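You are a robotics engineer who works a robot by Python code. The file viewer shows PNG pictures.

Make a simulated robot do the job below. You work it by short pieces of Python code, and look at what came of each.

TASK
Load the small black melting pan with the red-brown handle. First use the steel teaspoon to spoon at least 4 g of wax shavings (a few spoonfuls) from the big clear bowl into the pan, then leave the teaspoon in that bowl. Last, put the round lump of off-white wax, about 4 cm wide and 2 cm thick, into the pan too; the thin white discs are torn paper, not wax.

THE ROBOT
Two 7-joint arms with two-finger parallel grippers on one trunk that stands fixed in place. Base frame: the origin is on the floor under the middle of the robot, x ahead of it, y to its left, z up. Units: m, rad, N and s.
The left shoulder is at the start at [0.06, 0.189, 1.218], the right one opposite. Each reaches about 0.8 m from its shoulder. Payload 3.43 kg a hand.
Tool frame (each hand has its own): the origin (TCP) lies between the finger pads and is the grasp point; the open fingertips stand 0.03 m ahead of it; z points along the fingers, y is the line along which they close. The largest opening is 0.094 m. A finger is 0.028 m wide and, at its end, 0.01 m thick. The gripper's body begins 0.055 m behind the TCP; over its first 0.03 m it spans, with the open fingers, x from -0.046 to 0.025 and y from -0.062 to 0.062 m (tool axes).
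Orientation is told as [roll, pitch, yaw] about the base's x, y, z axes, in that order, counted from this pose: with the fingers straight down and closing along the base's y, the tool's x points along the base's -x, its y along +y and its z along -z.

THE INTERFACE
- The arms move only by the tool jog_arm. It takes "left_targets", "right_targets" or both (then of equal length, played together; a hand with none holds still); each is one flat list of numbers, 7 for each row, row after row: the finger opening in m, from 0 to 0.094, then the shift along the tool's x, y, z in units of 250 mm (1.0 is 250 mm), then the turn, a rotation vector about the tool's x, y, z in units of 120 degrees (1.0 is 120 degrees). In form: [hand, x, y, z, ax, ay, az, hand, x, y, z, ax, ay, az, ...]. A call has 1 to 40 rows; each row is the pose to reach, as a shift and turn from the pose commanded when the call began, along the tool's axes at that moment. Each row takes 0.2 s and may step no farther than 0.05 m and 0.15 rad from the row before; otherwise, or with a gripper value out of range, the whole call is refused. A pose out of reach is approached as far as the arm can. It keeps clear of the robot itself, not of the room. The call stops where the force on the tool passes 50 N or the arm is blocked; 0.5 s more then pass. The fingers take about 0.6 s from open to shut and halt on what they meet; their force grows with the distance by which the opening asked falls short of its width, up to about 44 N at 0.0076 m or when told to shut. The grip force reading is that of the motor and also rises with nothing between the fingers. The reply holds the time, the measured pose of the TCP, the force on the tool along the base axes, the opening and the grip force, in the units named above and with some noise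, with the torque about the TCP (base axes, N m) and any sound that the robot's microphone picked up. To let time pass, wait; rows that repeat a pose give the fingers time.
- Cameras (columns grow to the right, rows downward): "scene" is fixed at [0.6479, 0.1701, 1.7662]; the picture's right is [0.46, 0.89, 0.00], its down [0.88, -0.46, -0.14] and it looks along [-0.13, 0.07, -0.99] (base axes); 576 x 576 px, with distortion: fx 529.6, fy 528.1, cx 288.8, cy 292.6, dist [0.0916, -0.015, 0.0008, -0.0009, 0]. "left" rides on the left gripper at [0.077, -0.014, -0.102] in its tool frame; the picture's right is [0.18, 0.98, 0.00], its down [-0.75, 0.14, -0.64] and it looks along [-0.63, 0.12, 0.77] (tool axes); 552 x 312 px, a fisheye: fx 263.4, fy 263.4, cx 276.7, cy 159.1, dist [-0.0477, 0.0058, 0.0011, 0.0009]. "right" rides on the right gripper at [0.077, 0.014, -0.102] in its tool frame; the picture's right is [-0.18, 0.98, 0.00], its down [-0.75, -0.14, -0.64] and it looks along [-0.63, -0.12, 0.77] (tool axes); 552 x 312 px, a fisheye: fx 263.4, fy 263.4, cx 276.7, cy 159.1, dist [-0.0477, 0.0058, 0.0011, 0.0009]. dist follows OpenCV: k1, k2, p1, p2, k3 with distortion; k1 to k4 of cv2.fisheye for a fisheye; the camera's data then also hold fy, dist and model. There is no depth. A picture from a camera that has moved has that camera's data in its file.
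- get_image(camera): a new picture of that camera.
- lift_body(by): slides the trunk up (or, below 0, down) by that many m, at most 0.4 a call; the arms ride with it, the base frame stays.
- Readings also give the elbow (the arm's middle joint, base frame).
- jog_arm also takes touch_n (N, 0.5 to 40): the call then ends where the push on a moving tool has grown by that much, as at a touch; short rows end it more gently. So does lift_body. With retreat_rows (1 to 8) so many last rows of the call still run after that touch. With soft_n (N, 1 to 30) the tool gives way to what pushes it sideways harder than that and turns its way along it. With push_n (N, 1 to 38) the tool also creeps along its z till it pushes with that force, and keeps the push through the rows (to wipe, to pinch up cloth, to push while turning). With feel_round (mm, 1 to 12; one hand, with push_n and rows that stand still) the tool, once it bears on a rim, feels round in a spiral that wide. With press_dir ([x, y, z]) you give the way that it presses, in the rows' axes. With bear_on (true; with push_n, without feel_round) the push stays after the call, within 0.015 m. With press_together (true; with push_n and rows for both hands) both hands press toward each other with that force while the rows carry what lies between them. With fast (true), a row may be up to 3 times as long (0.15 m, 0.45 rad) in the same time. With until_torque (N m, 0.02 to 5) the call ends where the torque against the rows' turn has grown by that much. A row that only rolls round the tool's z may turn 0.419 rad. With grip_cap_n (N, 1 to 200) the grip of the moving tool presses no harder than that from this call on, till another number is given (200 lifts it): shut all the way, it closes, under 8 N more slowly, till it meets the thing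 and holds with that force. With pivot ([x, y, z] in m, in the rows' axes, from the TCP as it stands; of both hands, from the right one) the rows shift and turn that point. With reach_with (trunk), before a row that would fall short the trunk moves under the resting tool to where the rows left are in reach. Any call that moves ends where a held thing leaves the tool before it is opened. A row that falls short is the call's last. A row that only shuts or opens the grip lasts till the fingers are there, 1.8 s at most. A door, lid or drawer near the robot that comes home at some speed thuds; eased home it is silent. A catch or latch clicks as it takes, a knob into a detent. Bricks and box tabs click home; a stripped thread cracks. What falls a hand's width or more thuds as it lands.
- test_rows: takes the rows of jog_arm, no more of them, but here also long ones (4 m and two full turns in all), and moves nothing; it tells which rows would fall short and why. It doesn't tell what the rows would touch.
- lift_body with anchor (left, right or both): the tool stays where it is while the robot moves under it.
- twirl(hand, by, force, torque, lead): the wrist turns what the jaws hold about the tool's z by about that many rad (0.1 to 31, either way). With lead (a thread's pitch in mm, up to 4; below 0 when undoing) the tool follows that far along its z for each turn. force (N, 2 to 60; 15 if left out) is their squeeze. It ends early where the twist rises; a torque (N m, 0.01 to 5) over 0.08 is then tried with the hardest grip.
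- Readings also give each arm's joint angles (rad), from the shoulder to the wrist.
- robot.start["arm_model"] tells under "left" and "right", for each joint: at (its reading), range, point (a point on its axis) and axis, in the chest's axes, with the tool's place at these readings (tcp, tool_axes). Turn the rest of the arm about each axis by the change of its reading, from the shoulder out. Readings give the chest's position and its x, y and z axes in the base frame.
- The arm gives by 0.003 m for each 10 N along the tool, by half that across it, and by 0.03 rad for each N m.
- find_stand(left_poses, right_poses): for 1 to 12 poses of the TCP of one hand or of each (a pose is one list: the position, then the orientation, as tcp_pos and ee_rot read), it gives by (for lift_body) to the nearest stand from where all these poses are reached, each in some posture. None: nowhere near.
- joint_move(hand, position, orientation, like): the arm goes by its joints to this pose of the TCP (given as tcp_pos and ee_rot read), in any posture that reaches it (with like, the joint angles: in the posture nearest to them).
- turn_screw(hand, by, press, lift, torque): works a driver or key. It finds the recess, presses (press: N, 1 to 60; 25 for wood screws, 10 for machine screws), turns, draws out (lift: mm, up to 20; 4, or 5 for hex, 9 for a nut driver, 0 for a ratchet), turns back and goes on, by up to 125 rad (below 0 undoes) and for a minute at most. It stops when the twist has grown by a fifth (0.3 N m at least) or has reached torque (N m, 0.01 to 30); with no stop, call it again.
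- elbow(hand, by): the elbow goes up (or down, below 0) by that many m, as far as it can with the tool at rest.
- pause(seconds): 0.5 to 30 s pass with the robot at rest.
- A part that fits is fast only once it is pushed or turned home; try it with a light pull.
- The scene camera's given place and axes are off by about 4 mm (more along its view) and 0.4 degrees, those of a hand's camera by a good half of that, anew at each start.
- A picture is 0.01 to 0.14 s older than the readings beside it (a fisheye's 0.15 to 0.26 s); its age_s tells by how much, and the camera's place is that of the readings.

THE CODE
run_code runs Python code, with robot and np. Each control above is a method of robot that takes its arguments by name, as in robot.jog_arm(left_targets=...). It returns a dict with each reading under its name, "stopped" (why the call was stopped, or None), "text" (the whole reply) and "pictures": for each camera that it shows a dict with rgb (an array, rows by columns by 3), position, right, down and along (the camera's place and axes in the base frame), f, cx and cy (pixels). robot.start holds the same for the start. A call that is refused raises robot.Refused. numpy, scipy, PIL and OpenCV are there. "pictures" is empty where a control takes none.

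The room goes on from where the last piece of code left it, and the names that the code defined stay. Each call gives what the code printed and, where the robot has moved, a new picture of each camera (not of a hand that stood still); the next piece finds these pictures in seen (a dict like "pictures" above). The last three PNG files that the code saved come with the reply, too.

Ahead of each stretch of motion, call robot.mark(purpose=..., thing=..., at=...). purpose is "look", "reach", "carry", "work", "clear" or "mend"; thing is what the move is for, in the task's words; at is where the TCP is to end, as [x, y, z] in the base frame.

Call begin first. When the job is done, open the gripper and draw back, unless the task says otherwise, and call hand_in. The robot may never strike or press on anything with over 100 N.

Request:
begin()

```text
The code runs in /workdir/runs/start0.
time_s: 0.0
left_tcp_pos: [0.3246, 0.4375, 1.0856]
left_ee_rot: [-0.001, 0.001, 0.0]
left_force: [0.0, -0.9, -0.7]
left_ft_torque: [-0.01, -0.03, 0.0]
left_grip_width: 0.0941
left_grip_force: 0.0
left_joint angles: [0.752, 0.286, 0.321, 1.854, 0.0, 0.681, -0.752]
left_elbow: [0.1808, 0.3012, 1.4813]
right_tcp_pos: [0.4139, 0.0081, 1.1028]
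right_ee_rot: [-0.001, -0.001, 0.0]
right_force: [0.0, -0.2, 0.4]
right_ft_torque: [0.01, -0.01, -0.05]
right_grip_width: 0.0939
right_grip_force: 0.1
right_joint angles: [-0.506, 0.276, 0.478, 1.541, 0.0, 0.846, 0.506]
right_elbow: [0.2163, -0.1048, 1.4617]
trunk travel left (down, up): [-0.79, 0.2]
chest position: [0.0016, 0.0013, 1.2168]
chest axes: [[1.0, 0.0004, -0.0012], [-0.0004, 1.0, -0.0012], [0.0012, 0.0012, 1.0]]
at 0 s; pictures: scene, right, left
```

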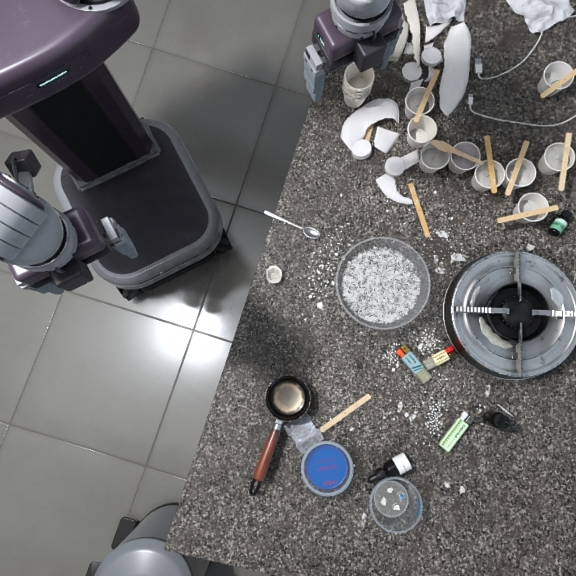

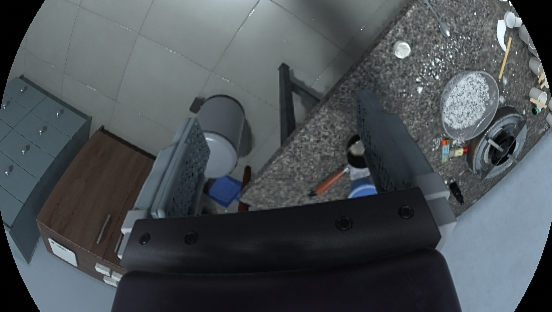

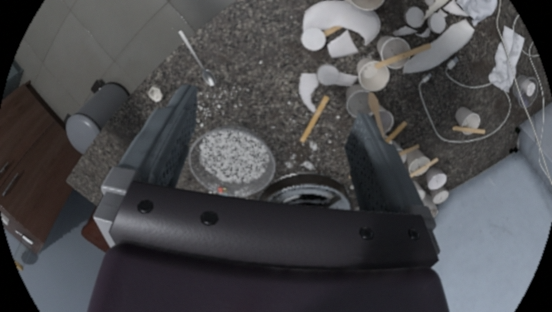

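```python
import cv2, json
from PIL import Image
S=robot.start
for k,v in S.items():
    if k not in('pictures','text'): print(k, v)
for c,p in S['pictures'].items():
    print(c,{k:(v if k!='rgb' else v.shape) for k,v in p.items()})
def crop(p,x0,y0,x1,y1,s,name,grid=0):
    im=p['rgb'] if isinstance(p,dict) else p
    im=np.array(im,dtype=np.uint8)[y0:y1,x0:x1]
    im=cv2.resize(im,None,fx=s,fy=s,interpolation=cv2.INTER_CUBIC)
    if grid:
        for x in range((x0//grid+1)*grid,x1,grid):
            X=int((x-x0+.5)*s); cv2.line(im,(X,0),(X,8),(255,255,0),1); cv2.putText(im,str(x),(X-10,20),0,0.4,(255,255,0),1)
        for y in range((y0//grid+1)*grid,y1,grid):
            Y=int((y-y0+.5)*s); cv2.line(im,(0,Y),(8,Y),(255,255,0),1); cv2.putText(im,str(y),(10,Y+4),0,0.4,(255,255,0),1)
    Image.fromarray(im).save(name); return im
P0=S['pictures']
crop(P0['scene'],240,180,450,350,5,'a.png',20)
crop(P0['scene'],230,350,440,520,5,'b.png',20)
crop(P0['right'],280,0,552,220,4,'c.png',20)
```

```text
stopped None
time_s 0.0
left_tcp_pos [0.3246, 0.4375, 1.0856]
left_ee_rot [-0.001, 0.001, 0.0]
left_force [0.0, -0.9, -0.7]
left_ft_torque [-0.01, -0.03, 0.0]
left_grip_width 0.0941
left_grip_force 0.0
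left_joint angles [0.752, 0.286, 0.321, 1.854, 0.0, 0.681, -0.752]
left_elbow [0.1808, 0.3012, 1.4813]
right_tcp_pos [0.4139, 0.0081, 1.1028]
right_ee_rot [-0.001, -0.001, 0.0]
right_force [0.0, -0.2, 0.4]
right_ft_torque [0.01, -0.01, -0.05]
right_grip_width 0.0939
right_grip_force 0.1
right_joint angles [-0.506, 0.276, 0.478, 1.541, 0.0, 0.846, 0.506]
right_elbow [0.2163, -0.1048, 1.4617]
trunk travel left (down, up) [-0.79, 0.2]
chest position [0.0016, 0.0013, 1.2168]
chest axes [[1.0, 0.0004, -0.0012], [-0.0004, 1.0, -0.0012], [0.0012, 0.0012, 1.0]]
arm_model {'left': {'at': [0.75276, 0.28571, 0.32132, 1.85389, -0.00017, 0.6805, -0.75224], 'range': [[-2.25147, 2.25147], [-0.31416, 2.70526], [-0.45379, 1.65806], [0.03491, 2.56563], [-2.86234, 2.86234], [-2.00713, 0.95993], [-3.00197, 3.00197]], 'point': [[0.0586, 0.1875, -0.0993], [0.0585, 0.1873, 0.0007], [0.091, 0.2178, 0.1531], [0.1777, 0.299, 0.2639], [0.2372, 0.3547, 0.2186], [0.3219, 0.434, 0.0759], [0.322, 0.4341, 0.0059]], 'axis': [[-0.0012, -0.0012, 1.0], [-0.6836, 0.7298, 0.0001], [-0.6836, 0.7298, 0.0001], [-0.6836, 0.7298, 0.0001], [-0.4603, -0.4312, 0.776], [-0.6836, 0.7299, 0.0001], [-0.0013, -0.0015, 1.0]], 'slides': [False, False, False, False, False, False, False], 'tcp': [0.3221, 0.4343, -0.1291], 'tool_axes': [[-1.0, -0.0003, -0.0013], [-0.0003, 1.0, 0.0015], [0.0013, 0.0015, -1.0]]}, 'right': {'at': [-0.50632, 0.27629, 0.47787, 1.5413, 0.0, 0.84579, 0.50597], 'range': [[-2.25147, 2.25147], [-0.31416, 2.70526], [-0.45379, 1.65806], [0.03491, 2.56563], [-2.86234, 2.86234], [-2.00713, 0.95993], [-3.00197, 3.00197]], 'point': [[0.0586, -0.1902, -0.0998], [0.0585, -0.1903, 0.0002], [0.0962, -0.1695, 0.1531], [0.2132, -0.1046, 0.2453], [0.2901, -0.062, 0.214], [0.4107, 0.0049, 0.0923], [0.4108, 0.005, 0.0223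]], 'axis': [[0.0012, 0.0012, -1.0], [-0.4849, 0.8745, 0.0005], [-0.4849, 0.8745, 0.0005], [-0.4849, 0.8745, 0.0005], [0.6557, 0.3639, -0.6616], [-0.4849, 0.8746, 0.0005], [0.0016, 0.0015, -1.0]], 'slides': [False, False, False, False, False, False, False], 'tcp': [0.411, 0.0052, -0.1127], 'tool_axes': [[-1.0, -0.0004, -0.0016], [-0.0004, 1.0, 0.0015], [0.0016, 0.0015, -1.0]]}}
scene {'position': array([0.6479, 0.1701, 1.7662]), 'right': array([0.4605, 0.8877, 0.    ]), 'down': array([ 0.8784, -0.4556, -0.1445]), 'along': array([-0.1282,  0.0665, -0.9895]), 'f': 529.6, 'cx': 288.8, 'cy': 292.6, 'fy': 528.1, 'dist': array([ 0.0916, -0.015 ,  0.0008, -0.0009,  0.    ]), 'model': 'radial', 'age_s': 0.051, 'rgb': (576, 576, 3)}
right {'position': array([0.3383, 0.0226, 1.2041]), 'right': array([ 1.846e-01,  9.828e-01, -9.000e-04]), 'down': array([ 0.7545, -0.1412,  0.6409]), 'along': array([ 0.6297, -0.119 , -0.7676]), 'f': 263.4, 'cx': 276.7, 'cy': 159.1, 'fy': 263.4, 'dist': array([-0.0477,  0.0058,  0.0011,  0.0009]), 'model': 'fisheye', 'age_s': 0.205, 'rgb': (312, 552, 3)}
left {'position': array([0.2499, 0.4215, 1.1887]), 'right': array([-0.1842,  0.9829, -0.0012]), 'down': array([0.7536, 0.142 , 0.6417]), 'along': array([ 0.6309,  0.1173, -0.7669]), 'f': 263.4, 'cx': 276.7, 'cy': 159.1, 'fy': 263.4, 'dist': array([-0.0477,  0.0058,  0.0011,  0.0009]), 'model': 'fisheye', 'age_s': 0.204, 'rgb': (312, 552, 3)}
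at 0 s; pictures: a.png, b.png, c.png
```

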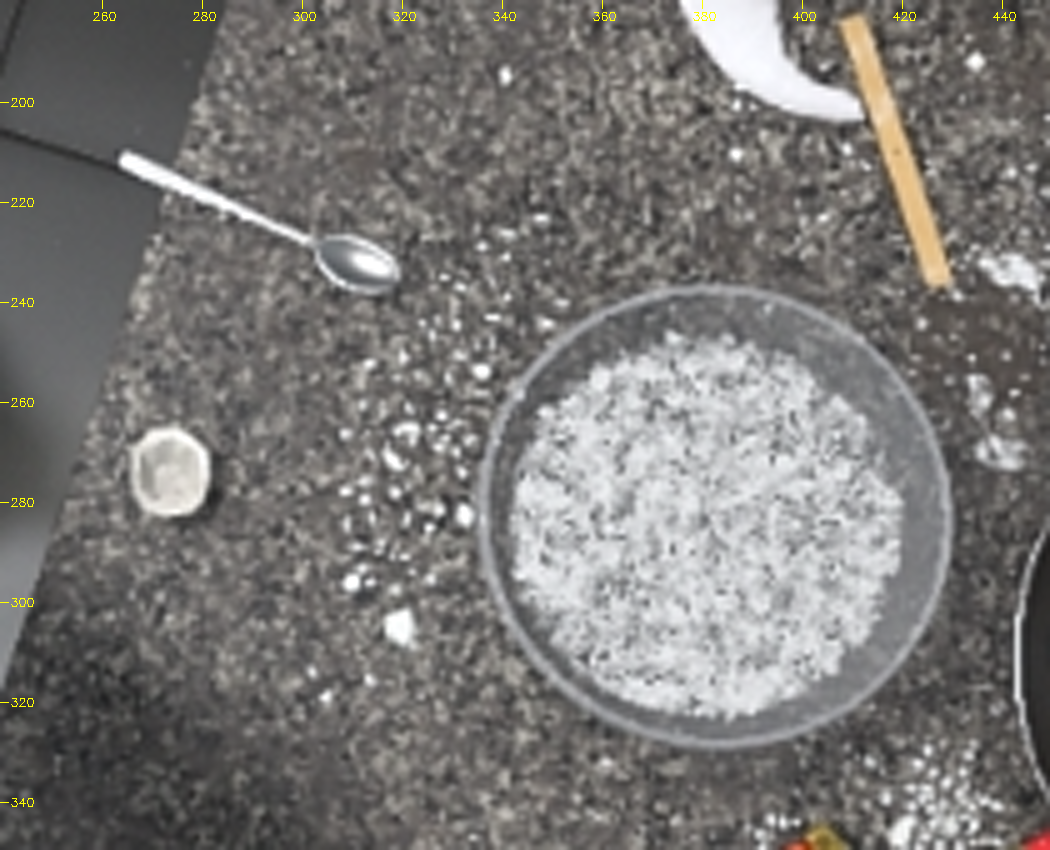

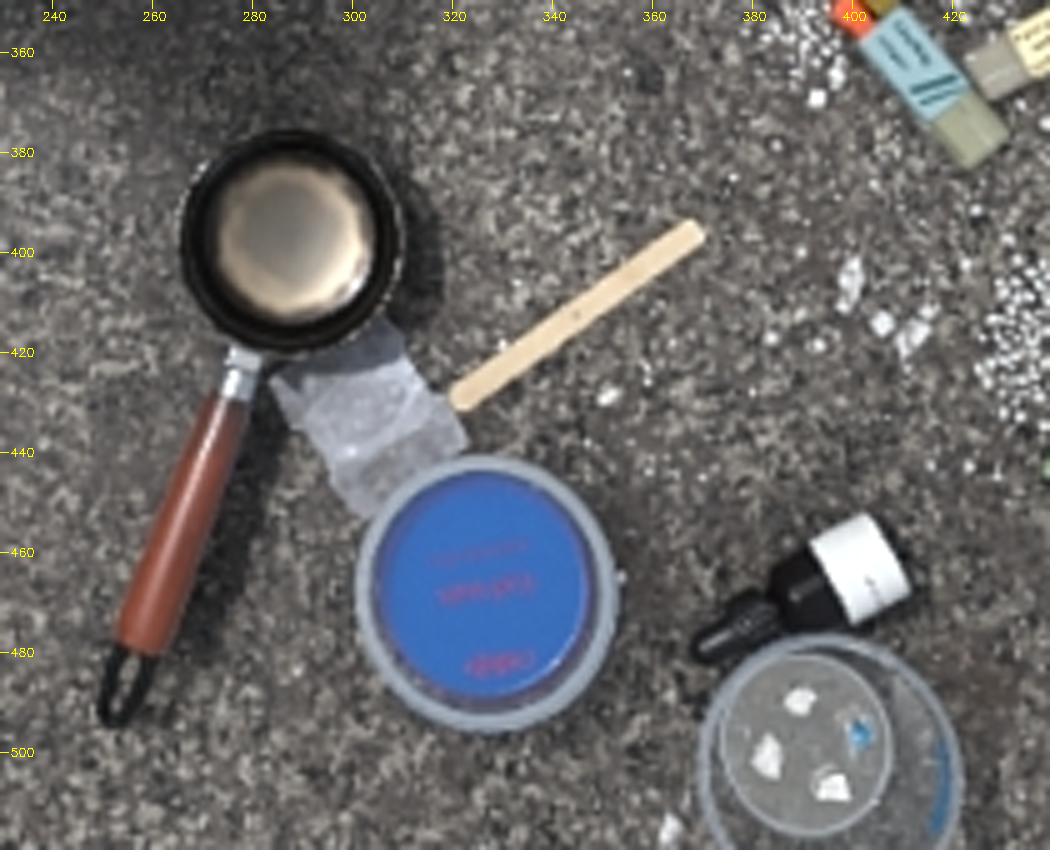

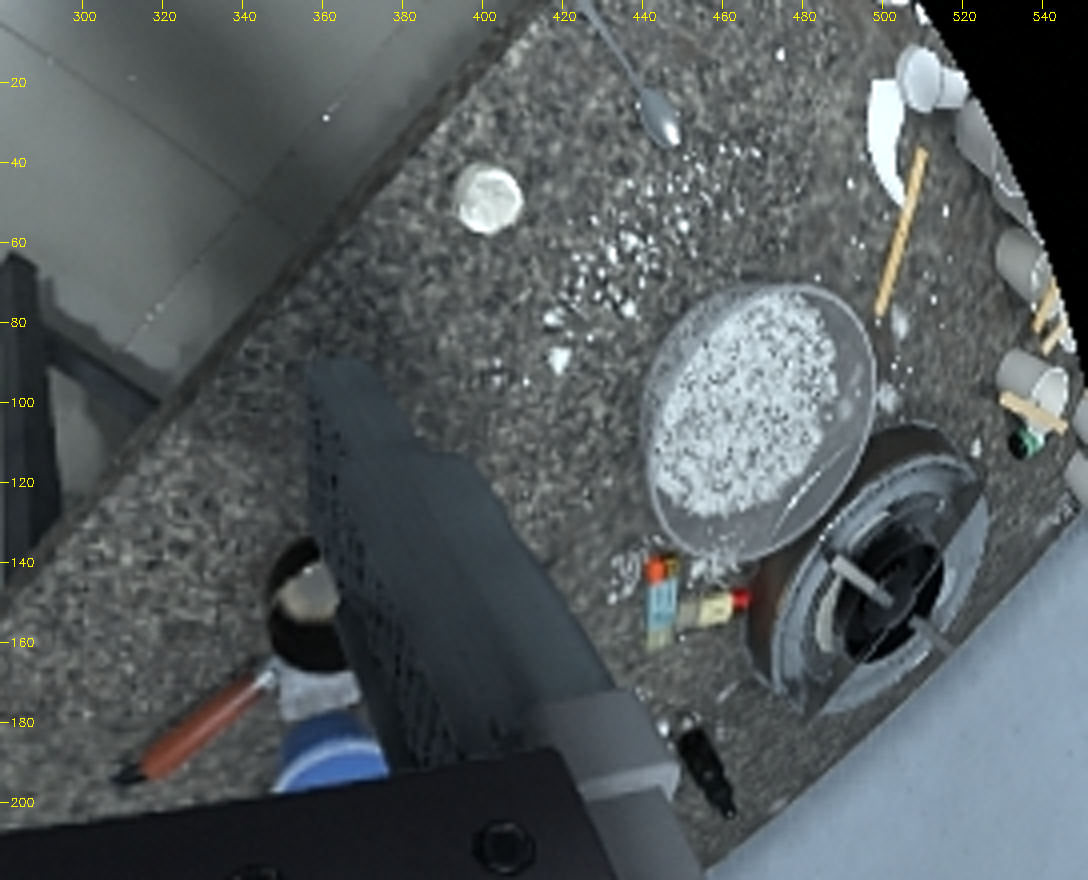

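```python
def ray(p,u,v):
    K=np.array([[p['f'],0,p['cx']],[0,p.get('fy',p['f']),p['cy']],[0,0,1.]])
    pt=np.array([[[u,v]]],float)
    if p['model']=='fisheye': n=cv2.fisheye.undistortPoints(pt,K,np.array(p['dist'],float))[0,0]
    else: n=cv2.undistortPoints(pt,K,np.array(p['dist'],float))[0,0]
    d=n[0]*np.array(p['right'])+n[1]*np.array(p['down'])+np.array(p['along'])
    return np.array(p['position'],float),d/np.linalg.norm(d)
def proj(p,X):
    X=np.atleast_2d(np.array(X,float))-np.array(p['position'])
    C=np.stack([X@np.array(p['right']),X@np.array(p['down']),X@np.array(p['along'])],1)
    k=np.array(p['dist'],float)
    if p['model']=='fisheye':
        r=np.hypot(C[:,0],C[:,1]); th=np.arctan2(r,C[:,2]); td=th*(1+k[0]*th**2+k[1]*th**4+k[2]*th**6+k[3]*th**8)
        x=C[:,0]/np.maximum(r,1e-12)*td; y=C[:,1]/np.maximum(r,1e-12)*td
    else:
        a=C[:,0]/C[:,2]; b=C[:,1]/C[:,2]; r2=a*a+b*b; f=1+k[0]*r2+k[1]*r2**2+k[4]*r2**3
        x=a*f+2*k[2]*a*b+k[3]*(r2+2*a*a); y=b*f+k[2]*(r2+2*b*b)+2*k[3]*a*b
    return np.stack([x*p['f']+p['cx'],y*p.get('fy',p['f'])+p['cy']],1)
def onz(p,u,v,z):
    o,d=ray(p,u,v); return o+d*(z-o[2])/d[2]
def tri(*obs):
    A=np.zeros((3,3));b=np.zeros(3);R=[]
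    for p,u,v in obs:
        o,d=ray(p,u,v);M=np.eye(3)-np.outer(d,d);A+=M;b+=M@o;R.append((o,M))
    X=np.linalg.solve(A,b)
    return X.round(4),[round(float(np.linalg.norm(M@(X-o))),4) for o,M in R]
def avg(cam,n=8):
    ps=[robot.get_image(camera=cam)['pictures'][cam] for i in range(n)]
    p=dict(ps[-1]); p['rgb']=np.mean([q['rgb'].astype(float) for q in ps],0).round().astype(np.uint8)
    for k in('position','right','down','along'): p[k]=np.mean([q[k] for q in ps],0)
    return p
A0={c:avg(c,6) for c in('scene','left','right')}
crop(A0['left'],130,10,300,210,5,'a.png',20)
crop(A0['scene'],255,195,330,290,12,'b.png',10)
crop(A0['scene'],300,0,576,260,4,'c.png',20)
for c in A0: print(c,A0[c]['position'],A0[c]['along'])
print(robot.get_image(camera='scene')['text'])
```

```text
scene [0.6479 0.1701 1.7662] [-0.1282  0.0665 -0.9895]
left [0.2499 0.4215 1.1887] [ 0.6309  0.1173 -0.7669]
right [0.3383 0.0226 1.2041] [ 0.6297 -0.119  -0.7676]
taken
at 0 s; pictures: a.png, b.png, c.png
```

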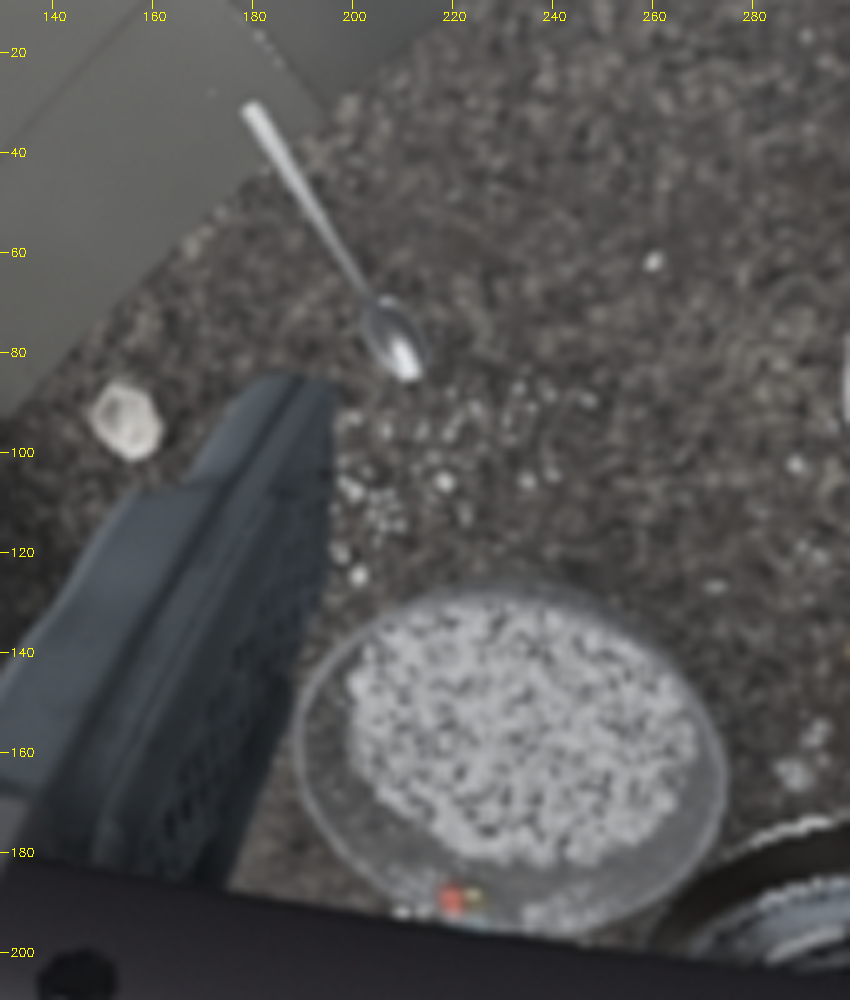

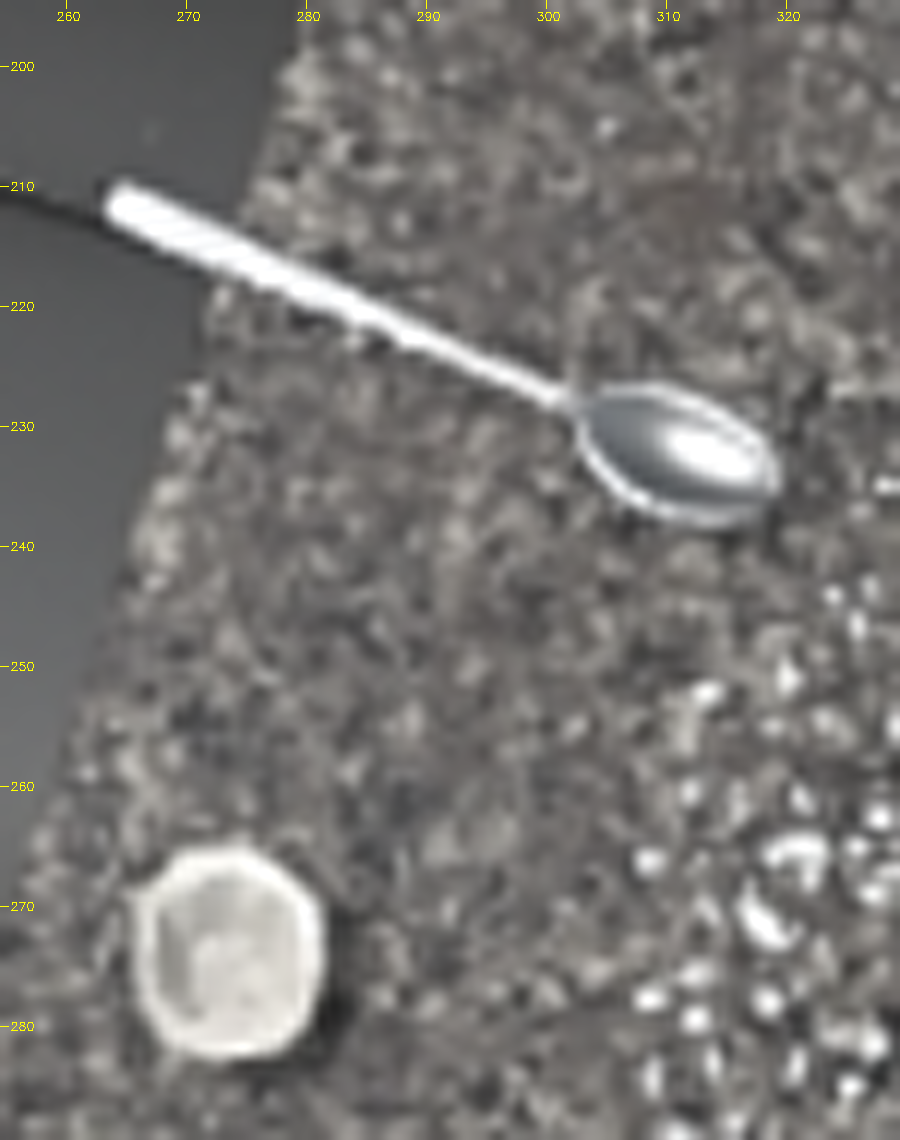

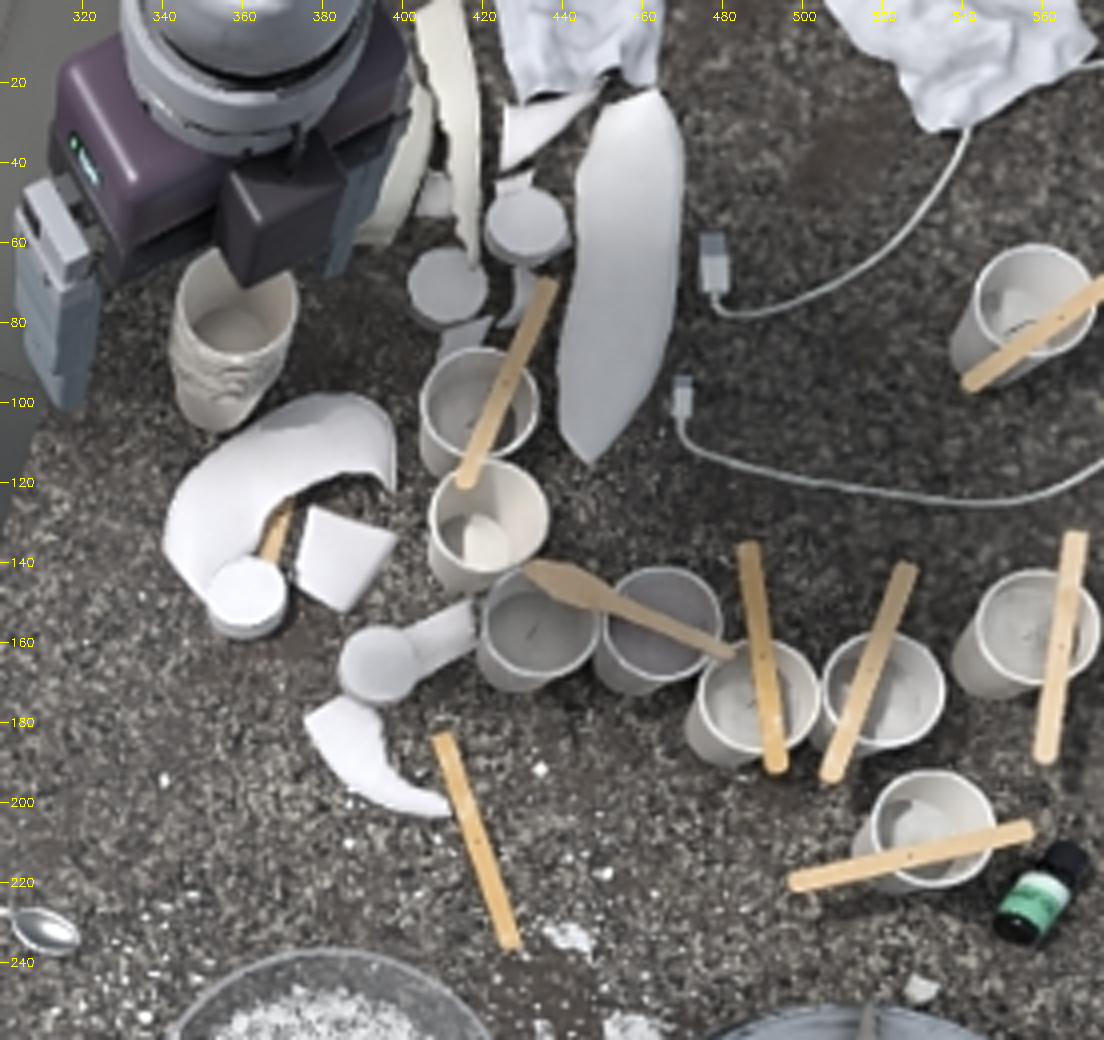

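```python
s,l,r=A0['scene'],A0['left'],A0['right']
print('speck',tri((s,340.6,194.4),(l,260.3,61.8),(r,474.5,13)))
print('lump',tri((s,273.6,273.7),(l,155,94),(r,401.8,49.5)))
print('spoon tip',tri((s,319.3,235),(l,212.6,85.5),(r,448.6,36)))
print('spoon neck',tri((s,302.3,228.3),(l,203.5,69),(r,440,21.3)))
print('spoon end',tri((s,263.4,210.9),(l,179.2,30.3)))
print('chip',tri((s,319.6,304.8),(r,419,89)))
print('stick a',tri((s,409.7,183),(r,509.8,36.5)))
print('stick b',tri((s,427,236.7),(r,499,78)))
print('lighter',tri((s,400,352.5),(r,443,141.6),(l,220,189.5)))
print('pan handle end',tri((s,251.5,494.8),(r,307,194.5)))
print('pan handle ferrule',tri((s,277,426),(r,345.5,169)))
crop(A0['right'],420,55,520,155,10,'a.png',10)
crop(A0['right'],330,120,390,190,12,'b.png',10)
crop(A0['scene'],325,225,445,345,9,'c.png',10)
```

```text
speck (array([0.3971, 0.4177, 0.7579]), [0.0067, 0.0026, 0.0071])
lump (array([0.4784, 0.2276, 0.7709]), [0.0052, 0.0031, 0.0052])
spoon tip (array([0.4512, 0.3405, 0.7655]), [0.0062, 0.0026, 0.0065])
spoon neck (array([0.4229, 0.3199, 0.7609]), [0.0058, 0.0033, 0.0057])
spoon end (array([0.3529, 0.2709, 0.7602]), [0.0034, 0.0034])
chip (array([0.5689, 0.2748, 0.7635]), [0.0048, 0.0048])
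stick a (array([0.4394, 0.5449, 0.76  ]), [0.007, 0.007])
stick b (array([0.5483, 0.5211, 0.7625]), [0.0059, 0.0059])
lighter (array([0.7188, 0.3683, 0.7616]), [0.0044, 0.0054, 0.0024])
pan handle end (array([0.8107, 0.0097, 0.777 ]), [0.0021, 0.0021])
pan handle ferrule (array([0.7267, 0.1027, 0.7953]), [0.0037, 0.0037])
at 0 s; pictures: a.png, b.png, c.png
```

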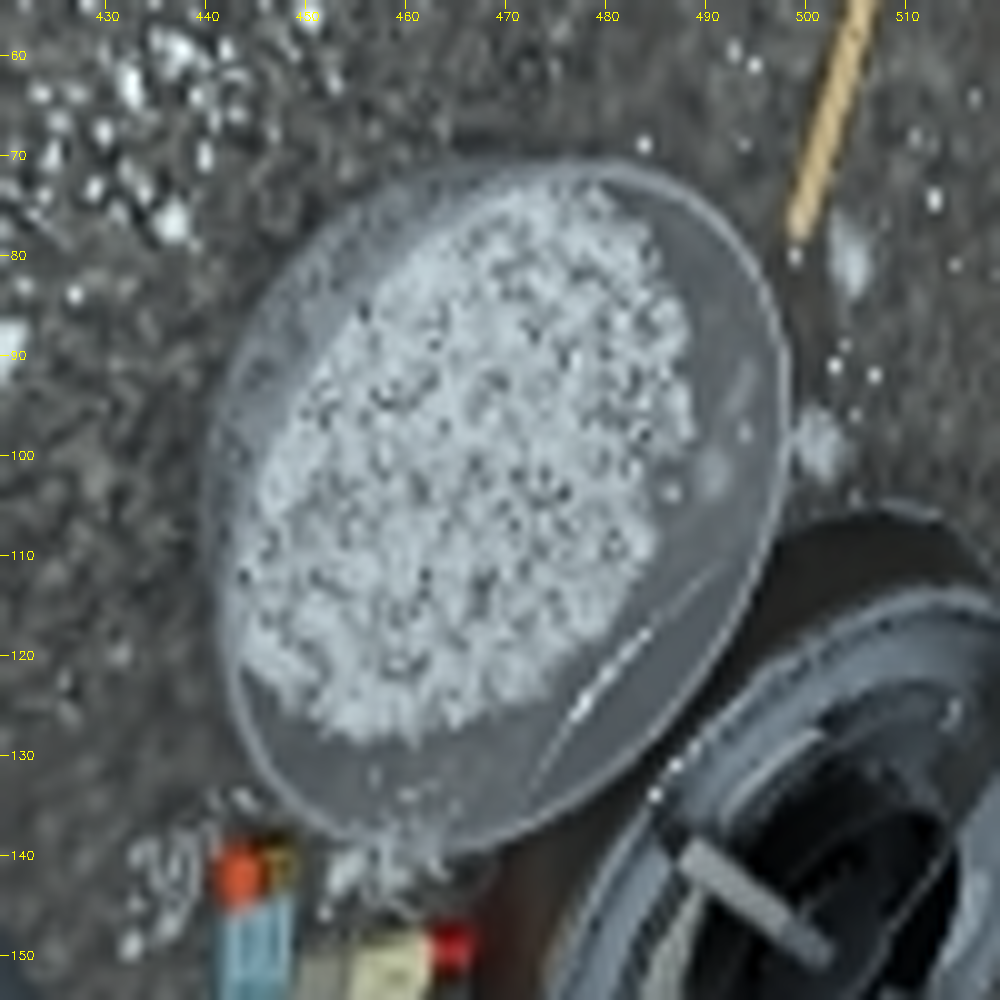

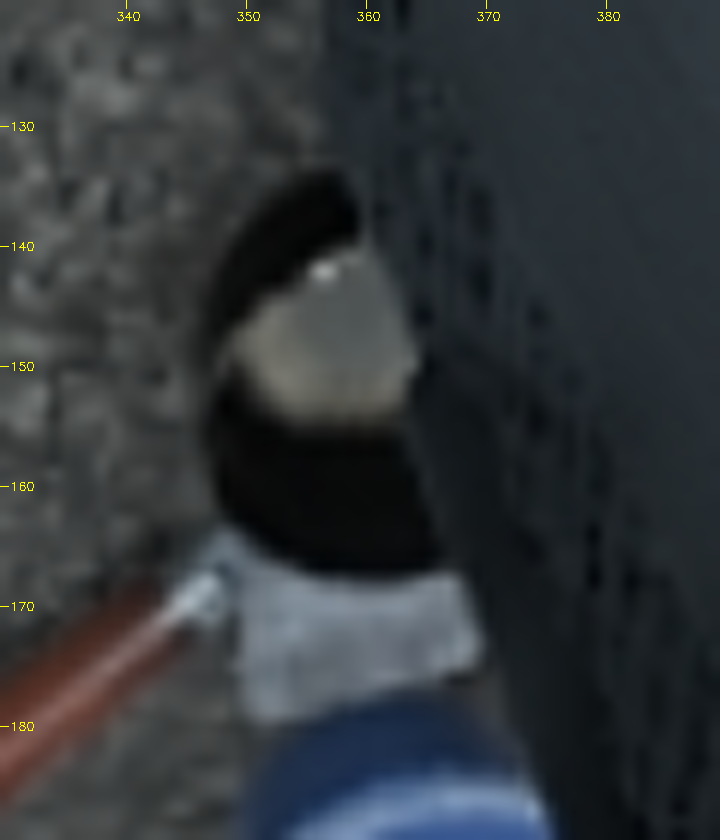

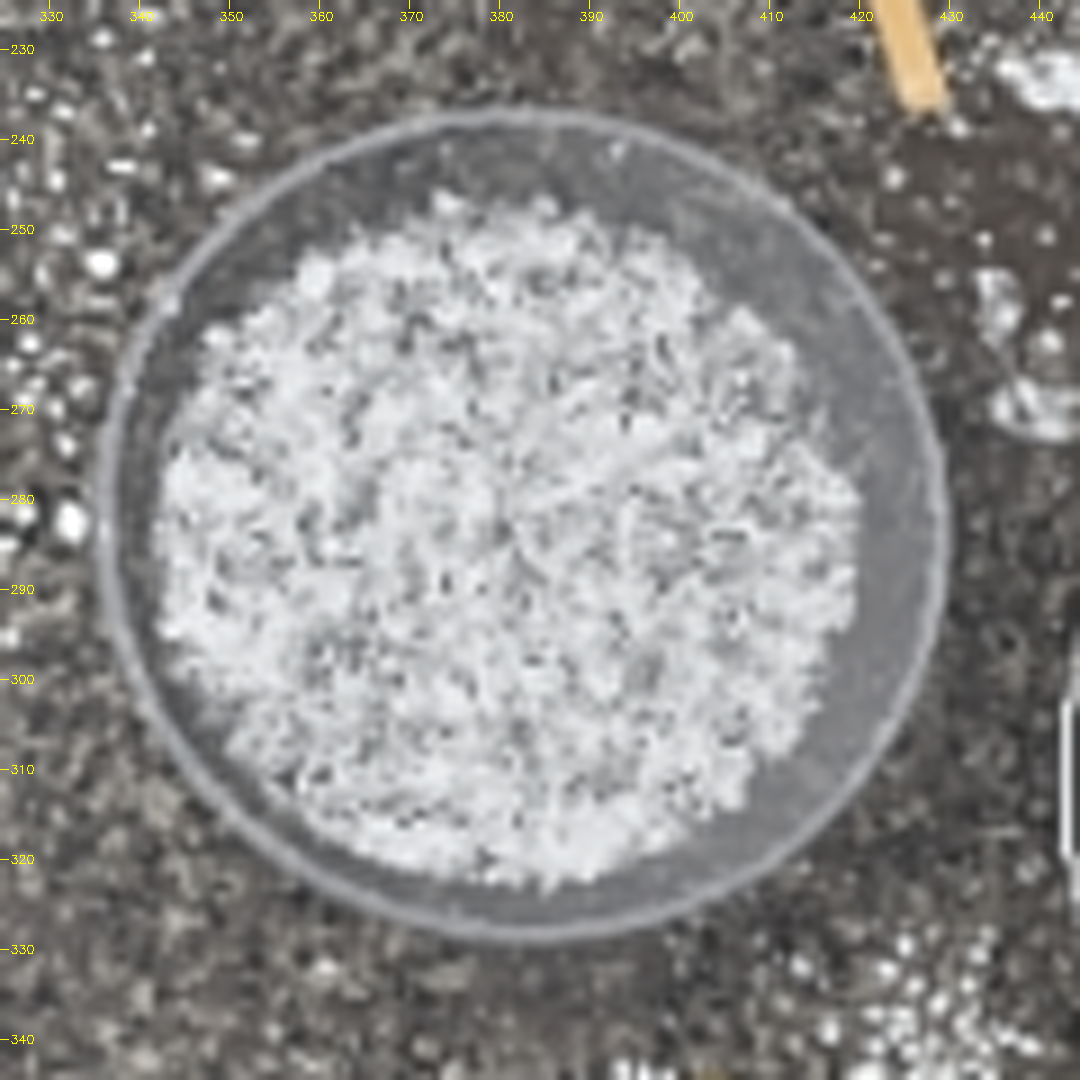

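```python
from scipy.optimize import least_squares
from scipy.spatial.transform import Rotation as Rot
def corr(p,c):
    q=dict(p); B=np.stack([p['right'],p['down'],p['along']],1)
    U,_,Vt=np.linalg.svd(B);B=U@Vt
    q['position']=np.array(p['position'])+B@c[:3]; B2=B@Rot.from_rotvec(c[3:6]).as_matrix()
    q['right'],q['down'],q['along']=B2.T; return q
pts={'speck':([('scene',340.6,194.4),('left',260.3,61.8),('right',474.5,13)],0.001),
'lump':([('scene',273.6,273.7),('left',155,94),('right',401.8,49.5)],0.01),
'tip':([('scene',319.3,235),('left',212.6,85.5),('right',448.6,36)],None),
'neck':([('scene',302.3,228.3),('left',203.5,69),('right',440,21.3)],None),
'end':([('scene',263.4,210.9),('left',179.2,30.3)],None),
'chip':([('scene',319.6,304.8),('right',419,89)],0.001),
'sa':([('scene',409.7,183),('right',509.8,36.5),('left',326.5,96.5)],0.002),
'sb':([('scene',427,236.7),('right',499,78),('left',302.5,141.3)],0.002),
'lighter':([('scene',400,352.5),('right',443,141.9),('left',220,189.5)],0.007),
'c2':([('scene',335.9,253.8),('right',436.8,59.3),('left',218.5,106)],0.001),
'c3':([('scene',332.3,282.5),('right',436.8,77),('left',201.3,124.7)],0.001)}
names=list(pts); cams=['scene','left','right']
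def res(x):
    cs={c:corr(A0[c],x[6*i:6*i+6]) for i,c in enumerate(cams)}; zt=x[18]; out=[]
    out+=list(x[0:6]/np.array([.003,.003,.005,.005,.005,.005]))
    for i in(1,2): out+=list(x[6*i:6*i+6]/np.array([.0018,.0018,.003,.003,.003,.003]))
    for j,n in enumerate(names):
        X=x[19+3*j:22+3*j]
        for c,u,v in pts[n][0]: out+=list((proj(cs[c],X)[0]-[u,v])/0.5)
        if pts[n][1] is not None: out.append((X[2]-zt-pts[n][1])/0.001)
    return np.array(out)
x0=np.r_[np.zeros(18),0.76,np.concatenate([tri(*[(A0[c],u,v) for c,u,v in pts[n][0]])[0] for n in names])]
sol=least_squares(res,x0,loss='soft_l1',f_scale=2); x=sol.x
print(x[:18].reshape(3,6).round(4),x[18],np.sqrt(np.linalg.inv(sol.jac.T@sol.jac)[18,18])); print(res(x).round(1))
for j,n in enumerate(names): print(n,x[19+3*j:22+3*j].round(4))
CC={c:x[6*i:6*i+6] for i,c in enumerate(cams)}
B0={c:corr(A0[c],CC[c]) for c in cams}
def fitcirc(obs,x0):
    def f(x):
        return [np.hypot(*(onz(p,u,v,x[2])[:2]-x[:2]))-x[3] for p,u,v in obs]
    s=least_squares(f,x0); return s.x.round(4),np.round(s.fun,4)
rim=[(B0['scene'],*q) for q in[(382,237.4),(336.2,281),(383,328.3),(429.1,283),(350,249),(415,250.5),(349.5,314.7),(415,316)]]+\
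 [(B0['right'],*q) for q in[(498,95),(490,76),(480,71.3),(490,124),(470,138),(460,139.6),(447,133),(442.5,120)]]+\
 [(B0['left'],*q) for q in[(189.2,157),(274.5,165),(200,183),(264,187),(197,139)]]
print('bowl rim',fitcirc(rim,[.6,.4,.82,.085]))
sur=[(B0['scene'],*q) for q in[(380,248.5),(342,285),(383,322.7),(419.5,285),(352,259),(408,260),(351,309.5),(408,312)]]+\
 [(B0['right'],*q) for q in[(488.5,92),(484,78),(484,110),(473,124),(460,128),(448,124),(444,117)]]+\
 [(B0['left'],*q) for q in[(199.5,150),(268.5,157),(212,172),(262,175),(235,182.5),(204,137)]]
print('surface',fitcirc(sur,[.6,.4,.79,.07]))
pan=[(B0['scene'],*q) for q in[(288,375.3),(266,398),(288,420.6),(310.3,398),(272.3,382),(303.5,382),(303.7,414)]]+\
 [(B0['right'],*q) for q in[(346.6,155),(350,164),(360,167.5),(366,166.7),(350,146),(356,141.4)]]
print('pan',fitcirc(pan,[.7,.15,.8,.04]))
```

```text
[[ 0.001   0.0023  0.0014 -0.0061  0.0041  0.0014]
 [-0.0003  0.0001  0.0011 -0.0011 -0.0002  0.0009]
 [ 0.     -0.0006 -0.0038  0.0007  0.0024 -0.001 ]] 0.7524378888461226 0.004049847687775792
[ 0.3  0.8  0.3 -1.2  0.8  0.3 -0.2  0.1  0.4 -0.4 -0.1  0.3  0.  -0.4
 -1.3  0.2  0.8 -0.3  0.2  0.1  0.  -0.1 -0.2  0.   0.1  0.2  0.4  1.2
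 -1.  -1.   0.3  1.5 -0.5  0.1  0.3 -0.1  0.2  0.2  0.8 -0.8 -0.5 -0.3
 -0.8  0.6  0.1  0.  -0.1 -0.1 -0.3  0.   0.3  0.2 -0.2 -0.4  0.2  0.1
  0.4  0.4 -0.2  0.   1.  -0.9 -0.3 -0.4 -1.5  0.3 -0.3 -0.8 -0.2  0.3
  0.8  0.5  0.4 -0.5 -0.5  1.4 25.6 -5.7 -0.6  1.3 -0.8  0.2  0.1 -0.5
 -0.3  0.2  0.1  0.3]
speck [0.4    0.4203 0.7536]
lump [0.4824 0.2292 0.7639]
tip [0.4544 0.3426 0.7614]
neck [0.426  0.3219 0.7565]
end [0.3584 0.2702 0.7497]
chip [0.5748 0.2801 0.7533]
sa [0.4428 0.5507 0.7544]
sb [0.5528 0.5295 0.7541]
lighter [0.7244 0.3707 0.759 ]
c2 [0.502  0.3546 0.7527]
c3 [0.5481 0.3226 0.7538]
bowl rim (array([0.595 , 0.3945, 0.814 , 0.0843]), array([-0.0014, -0.0005,  0.0001, -0.0004, -0.0001, -0.0004,  0.001 ,
       -0.0003, -0.0016, -0.001 ,  0.0011,  0.0049, -0.0015, -0.0012,
       -0.0001,  0.0004, -0.0014,  0.001 , -0.0001, -0.0007,  0.0023]))
surface (array([0.5957, 0.3973, 0.7844, 0.0715]), array([-0.0035,  0.0015,  0.0011, -0.0002,  0.0003, -0.0026,  0.003 ,
       -0.0001,  0.0011,  0.0006,  0.0013,  0.004 , -0.0002, -0.0008,
       -0.002 , -0.0002, -0.0012, -0.0061,  0.0017, -0.0005,  0.0028]))
pan (array([0.7009, 0.1463, 0.7835, 0.0402]), array([ 0.0001, -0.0002, -0.0001,  0.0002,  0.0001, -0.0003, -0.    ,
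       -0.0006,  0.0001,  0.0002,  0.0001,  0.0007, -0.0001]))
at 0 s; pictures: none, as the robot has not moved
```

```python
from scipy.spatial.transform import Slerp
from scipy.interpolate import PchipInterpolator, CubicSpline
D=np.deg2rad
R0=np.diag([-1.,1,-1])
def e2R(e): return Rot.from_euler('xyz',e).as_matrix()@R0
def R2e(R): return Rot.from_matrix(R@R0.T).as_euler('xyz')
cmd={'p':np.array(S['left_tcp_pos']),'R':e2R([0,0,0]),'g':0.094}
def rows_of(poses):
    out=[]
    for g,p,R in poses:
        out+= [float(g)]+list(cmd['R'].T@(np.array(p)-cmd['p'])/0.25)+list(Rot.from_matrix(cmd['R'].T@R).as_rotvec()/D(120))
    return [float(v) for v in out]
def show(r):
    print('t',r['time_s'],'stop',r['stopped'],r['left_tcp_pos'],r['left_ee_rot'],'F',r['left_force'],'T',r['left_ft_torque'],'w',r['left_grip_width'],r['left_grip_force'],'q',r['left_joint angles'],'chest',r.get('chest position'))
    for k in r:
        if 'sound' in k or 'hear' in k: print(k,r[k])
def go(poses,**kw):
    global last
    r=robot.jog_arm(left_targets=rows_of(poses),**kw); last=r; show(r)
    g,p,R=poses[-1]
    if r['stopped'] is None:
        cmd.update(p=np.array(p),R=R,g=g)
        print(' err mm',((np.array(r['left_tcp_pos'])-p)*1e3).round(1),'deg',np.rad2deg(Rot.from_matrix(e2R(r['left_ee_rot'])@R.T).as_rotvec()).round(2))
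    else: cmd.update(p=np.array(r['left_tcp_pos']),R=e2R(r['left_ee_rot'])); print(r['text'])
    return r
def ease(n):
    t=np.arange(1,n+1)/n; return 0.35*t+0.65*(t*t*(3-2*t))
def line(p,R,g,n,frm=None):
    g0,p0,Ra=frm if frm else (cmd['g'],cmd['p'],cmd['R'])
    sl=Slerp([0,1],Rot.from_matrix([Ra,R]))
    return [(g0+(g-g0)*t,p0+(np.array(p)-p0)*t,sl(min(t,1)).as_matrix()) for t in ease(n)]
e1=onz(B0['scene'],278.7,198,.752); e2=onz(B0['scene'],255,278,.752); e3=onz(B0['scene'],167,545,.752); ec=onz(B0['scene'],273.6,215.3,.752)
print(e1,e2,e3,ec,np.rad2deg(np.arctan2(*(e1-e3)[1::-1])))
ALPHA=40
def Rs(az,pit,rol): return Rot.from_euler('ZYX',[az,pit,rol],degrees=True).as_matrix()
Rst=e2R([0,-D(90-ALPHA),0])   # tool in the spoon frame
pst=np.array([-0.108,0,0.010])
def sp(c,az,pit,rol,g=0.0):
    R=Rs(az,pit,rol); return (g,np.array(c)+R@pst,R@Rst)
keys={'grasp':sp([.440,.332,.759],37,0,0),'entry':sp([.56,.38,.80],21,45,0),'deep':sp([.60,.40,.775],21,30,0),'out':sp([.62,.405,.84],21,0,0),
'pan':sp([.70,.146,.81],0,0,0),'dumpL':sp([.70,.146,.79],0,35,-85),'dumpR':sp([.70,.146,.79],-15,35,85),'dumpP':sp([.69,.146,.79],-4,60,0),
'lump':(0,np.array([.47,.229,.78]),e2R([0,-D(30),0])),'lumppan':(0,np.array([.69,.146,.79]),e2R([0,-D(30),0])),'lumppan20':(0,np.array([.693,.146,.79]),e2R([0,-D(20),0])),'lumppan35':(0,np.array([.688,.146,.79]),e2R([0,-D(35),0]))}
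for k,(g,p,R) in keys.items():
    r=robot.find_stand(left_poses=[list(map(float,p))+list(map(float,R2e(R)))])
    print(k,p.round(3),R2e(R).round(2),r['text'])
    print('   ',robot.test_rows(left_targets=rows_of([(g,p,R)]))['text'])
```

```text
[0.34948503 0.3086665  0.752     ] [0.47081901 0.19408177 0.752     ] [ 0.82753381 -0.16051458  0.752     ] [0.37609146 0.28356412 0.752     ] 135.53637103292132
grasp [0.354 0.267 0.769] [ 0.   -0.87  0.65] by: 0.0
    left hand would fall short: row 1 (row 1: joint 2, 3 at its end (1 is at the shoulder); short by 0.201 m and 0.611 rad; another posture of the arm reaches the last pose; with reach_with the robot looks for a place from which the rows are in reach)
entry [0.495 0.355 0.883] [ 0.   -0.09  0.37] by: 0.0
    every row is in reach
deep [0.517 0.368 0.838] [ 0.   -0.35  0.37] by: 0.0
    every row is in reach
out [0.519 0.366 0.85 ] [-0.   -0.87  0.37] by: 0.0
    left hand would fall short: row 1 (row 1: joint 3, 5, 7 at its end (1 is at the shoulder); short by 0.051 m and 0.157 rad; another posture of the arm reaches the last pose; with reach_with the robot looks for a place from which the rows are in reach)
pan [0.592 0.146 0.82 ] [ 0.   -0.87  0.  ] by: 0.0
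    left hand would fall short: row 1 (row 1: joint 3, 5 at its end (1 is at the shoulder); short by 0.105 m and 0.192 rad; another posture of the arm reaches the last pose; with reach_with the robot looks for a place from which the rows are in reach)
dumpL [0.612 0.156 0.853] [-1.03  0.32  0.93] by: -0.1
    every row is in reach
dumpR [0.612 0.159 0.853] [ 1.03  0.32 -1.2 ] by: -0.4
    left hand would fall short: row 1 (row 1: the arm would meet the other arm; short by 0.072 m and 0.262 rad; the last pose is in reach with the trunk moved by 0.05 m; with reach_with the robot looks for a place from which the rows are in reach)
dumpP [0.645 0.149 0.889] [-0.    0.17 -0.07] by: None
    left hand would fall short: row 1 (row 1: joint 6 at its end (1 is at the shoulder); short by 0.108 m and 0.052 rad; no clear posture reaches the last pose from here; it does with the tool turned by [-0.035, -0.524, 0.0] rad about the base axes; with reach_with the robot looks for a place from which the rows are in reach)
lump [0.47  0.229 0.78 ] [ 0.   -0.52  0.  ] by: 0.0
    every row is in reach
lumppan [0.69  0.146 0.79 ] [ 0.   -0.52  0.  ] by: -0.2
    every row is in reach
lumppan20 [0.693 0.146 0.79 ] [ 0.   -0.35  0.  ] by: None
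    left hand would fall short: row 1 (row 1: the arm is stretched; short by 0.021 m and 0.017 rad; the last pose is in reach with the trunk moved by -0.05 m; with reach_with the robot looks for a place from which the rows are in reach)
lumppan35 [0.688 0.146 0.79 ] [ 0.   -0.61  0.  ] by: -0.2
    every row is in reach
at 0 s; pictures: scene
```

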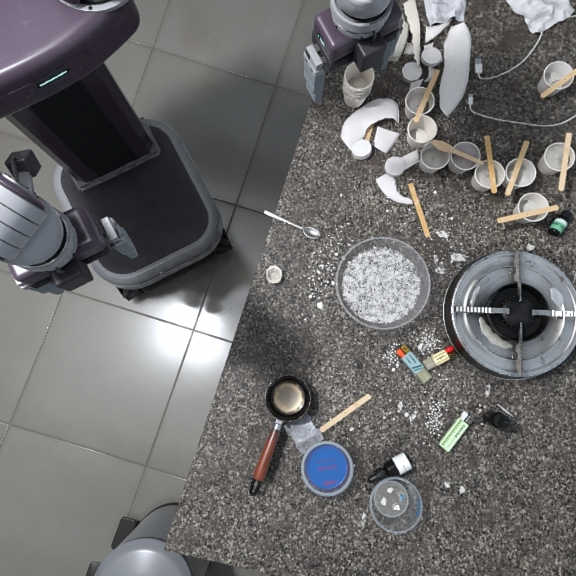

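```python
M=S['arm_model']['left']; q_at=np.array(M['at']); LIM=np.array(M['range'])
CH=np.array(S['chest position']); CA=np.array(S['chest axes'])
PT=np.array(M['point']); AX=np.array(M['axis']); AX/=np.linalg.norm(AX,axis=1)[:,None]
def rod(a,t):
    K=np.array([[0,-a[2],a[1]],[a[2],0,-a[0]],[-a[1],a[0],0]]); return np.eye(3)+np.sin(t)*K+(1-np.cos(t))*K@K
def fk(q,dz=0,full=False):
    R=CA.T.copy(); t=CH+[0,0,dz]; P=[];A=[]
    for i in range(7):
        P.append(R@PT[i]+t);A.append(R@AX[i])
        Ri=rod(AX[i],q[i]-q_at[i]); t=t+R@(PT[i]-Ri@PT[i]); R=R@Ri
    p=R@np.array(M['tcp'])+t; Rt=R@np.array(M['tool_axes']).T
    return (p,Rt,np.array(P),np.array(A)) if full else (p,Rt)
print(fk(q_at))
def ik(p,R,q0,dz=0,fix=None,w=0.003):
    def f(q):
        a,B=fk(q,dz); o=np.r_[a-p,0.3*Rot.from_matrix(B@R.T).as_rotvec(),w*0.1*(q-q0)]
        if fix is not None: o=np.r_[o,0.3*(q[1]+q[2]+q[3]-fix)]
        return o
    s=least_squares(f,np.clip(q0,LIM[:,0]+.011,LIM[:,1]-.011),bounds=(LIM[:,0]+.01,LIM[:,1]-.01),max_nfev=40)
    return s.x,np.linalg.norm(s.fun[:6])
# planar table: wrist place against forearm direction
G=[]
for a in np.linspace(*LIM[1],60):
  for b in np.linspace(*LIM[2],44):
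    for c in np.linspace(*LIM[3],52): G.append((a,b,c))
G=np.array(G)
u=np.array([np.cos(q_at[0]),np.sin(q_at[0]),0])
def pl(v): return complex(v[2],v@u)
L1,L2,L3=pl(PT[2]-PT[1]),pl(PT[3]-PT[2]),pl(PT[5]-PT[3])
W=L1*np.exp(1j*(G[:,0]-q_at[1]))+L2*np.exp(1j*(G[:,:2].sum(1)-q_at[1:3].sum()))+L3*np.exp(1j*(G.sum(1)-q_at[1:4].sum()))
print(abs(L1),abs(L2),abs(L3))
def frange(p,R,dz):
    w=p-0.205*R[:,2]-np.array([0.06,0.189,1.218+dz]); m=abs(W-complex(w[2],np.hypot(w[0],w[1])))<0.005
    az=np.rad2deg(np.arctan2(w[1],w[0]))
    return (round(az),)+((round(np.rad2deg(G[m].sum(1).min())-90),round(np.rad2deg(G[m].sum(1).max())-90)) if m.any() else (None,None))
for k,(g,p,R) in keys.items():
    print(k,'tool down',round(np.rad2deg(np.arcsin(-R[2,2]))),'az',round(np.rad2deg(np.arctan2(R[1,2],R[0,2]))),[frange(p,R,dz) for dz in(0.1,0,-0.1,-0.2,-0.3)])
```

```text
(array([0.32337136, 0.43557392, 1.08679232]), array([[-1.00000144e+00, -6.98200000e-04,  9.94000000e-05],
       [-7.01560000e-04,  1.00000168e+00,  3.00520000e-04],
       [-9.96400000e-05,  3.00360000e-04, -1.00000336e+00]]))
0.15878368424036599 0.16244066558675013 0.27269513464671713
grasp tool down 40 az 37 [(-6, 89, 120), (-6, 102, 128), (-6, 101, 130), (-6, 86, 123), (-6, 80, 96)]
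entry tool down 85 az 21 [(21, 46, 70), (21, 39, 67), (21, 27, 55), (21, 13, 43), (21, 1, 26)]
deep tool down 70 az 21 [(21, 52, 76), (21, 45, 75), (21, 36, 67), (21, 27, 55), (21, 9, 40)]
out tool down 40 az 21 [(21, 66, 94), (21, 65, 93), (21, 61, 89), (21, 49, 75), (21, 41, 57)]
pan tool down 40 az 0 [(-7, 61, 82), (-7, 57, 85), (-7, 53, 81), (-7, 47, 72), (-7, 32, 58)]
dumpL tool down 29 az -47 [(13, 48, 65), (13, 49, 71), (13, 42, 70), (13, 30, 61), (13, 18, 49)]
dumpR tool down 29 az 32 [(-17, 53, 71), (-17, 51, 76), (-17, 45, 73), (-17, 36, 63), (-17, 24, 52)]
dumpP tool down 80 az 176 [(-4, None, None), (-4, None, None), (-4, None, None), (-4, None, None), (-4, None, None)]
lump tool down 60 az 0 [(7, 72, 96), (7, 70, 99), (7, 70, 95), (7, 55, 83), (7, 49, 66)]
lumppan tool down 60 az 0 [(-5, None, None), (-5, 20, 45), (-5, 29, 48), (-5, 23, 42), (-5, 11, 32)]
lumppan20 tool down 70 az 0 [(-4, None, None), (-4, None, None), (-4, 9, 36), (-4, 15, 30), (-4, 3, 19)]
lumppan35 tool down 55 az 0 [(-5, None, None), (-5, 36, 51), (-5, 32, 53), (-5, 25, 47), (-5, 14, 35)]
at 0 s; pictures: none, as the robot has not moved
```

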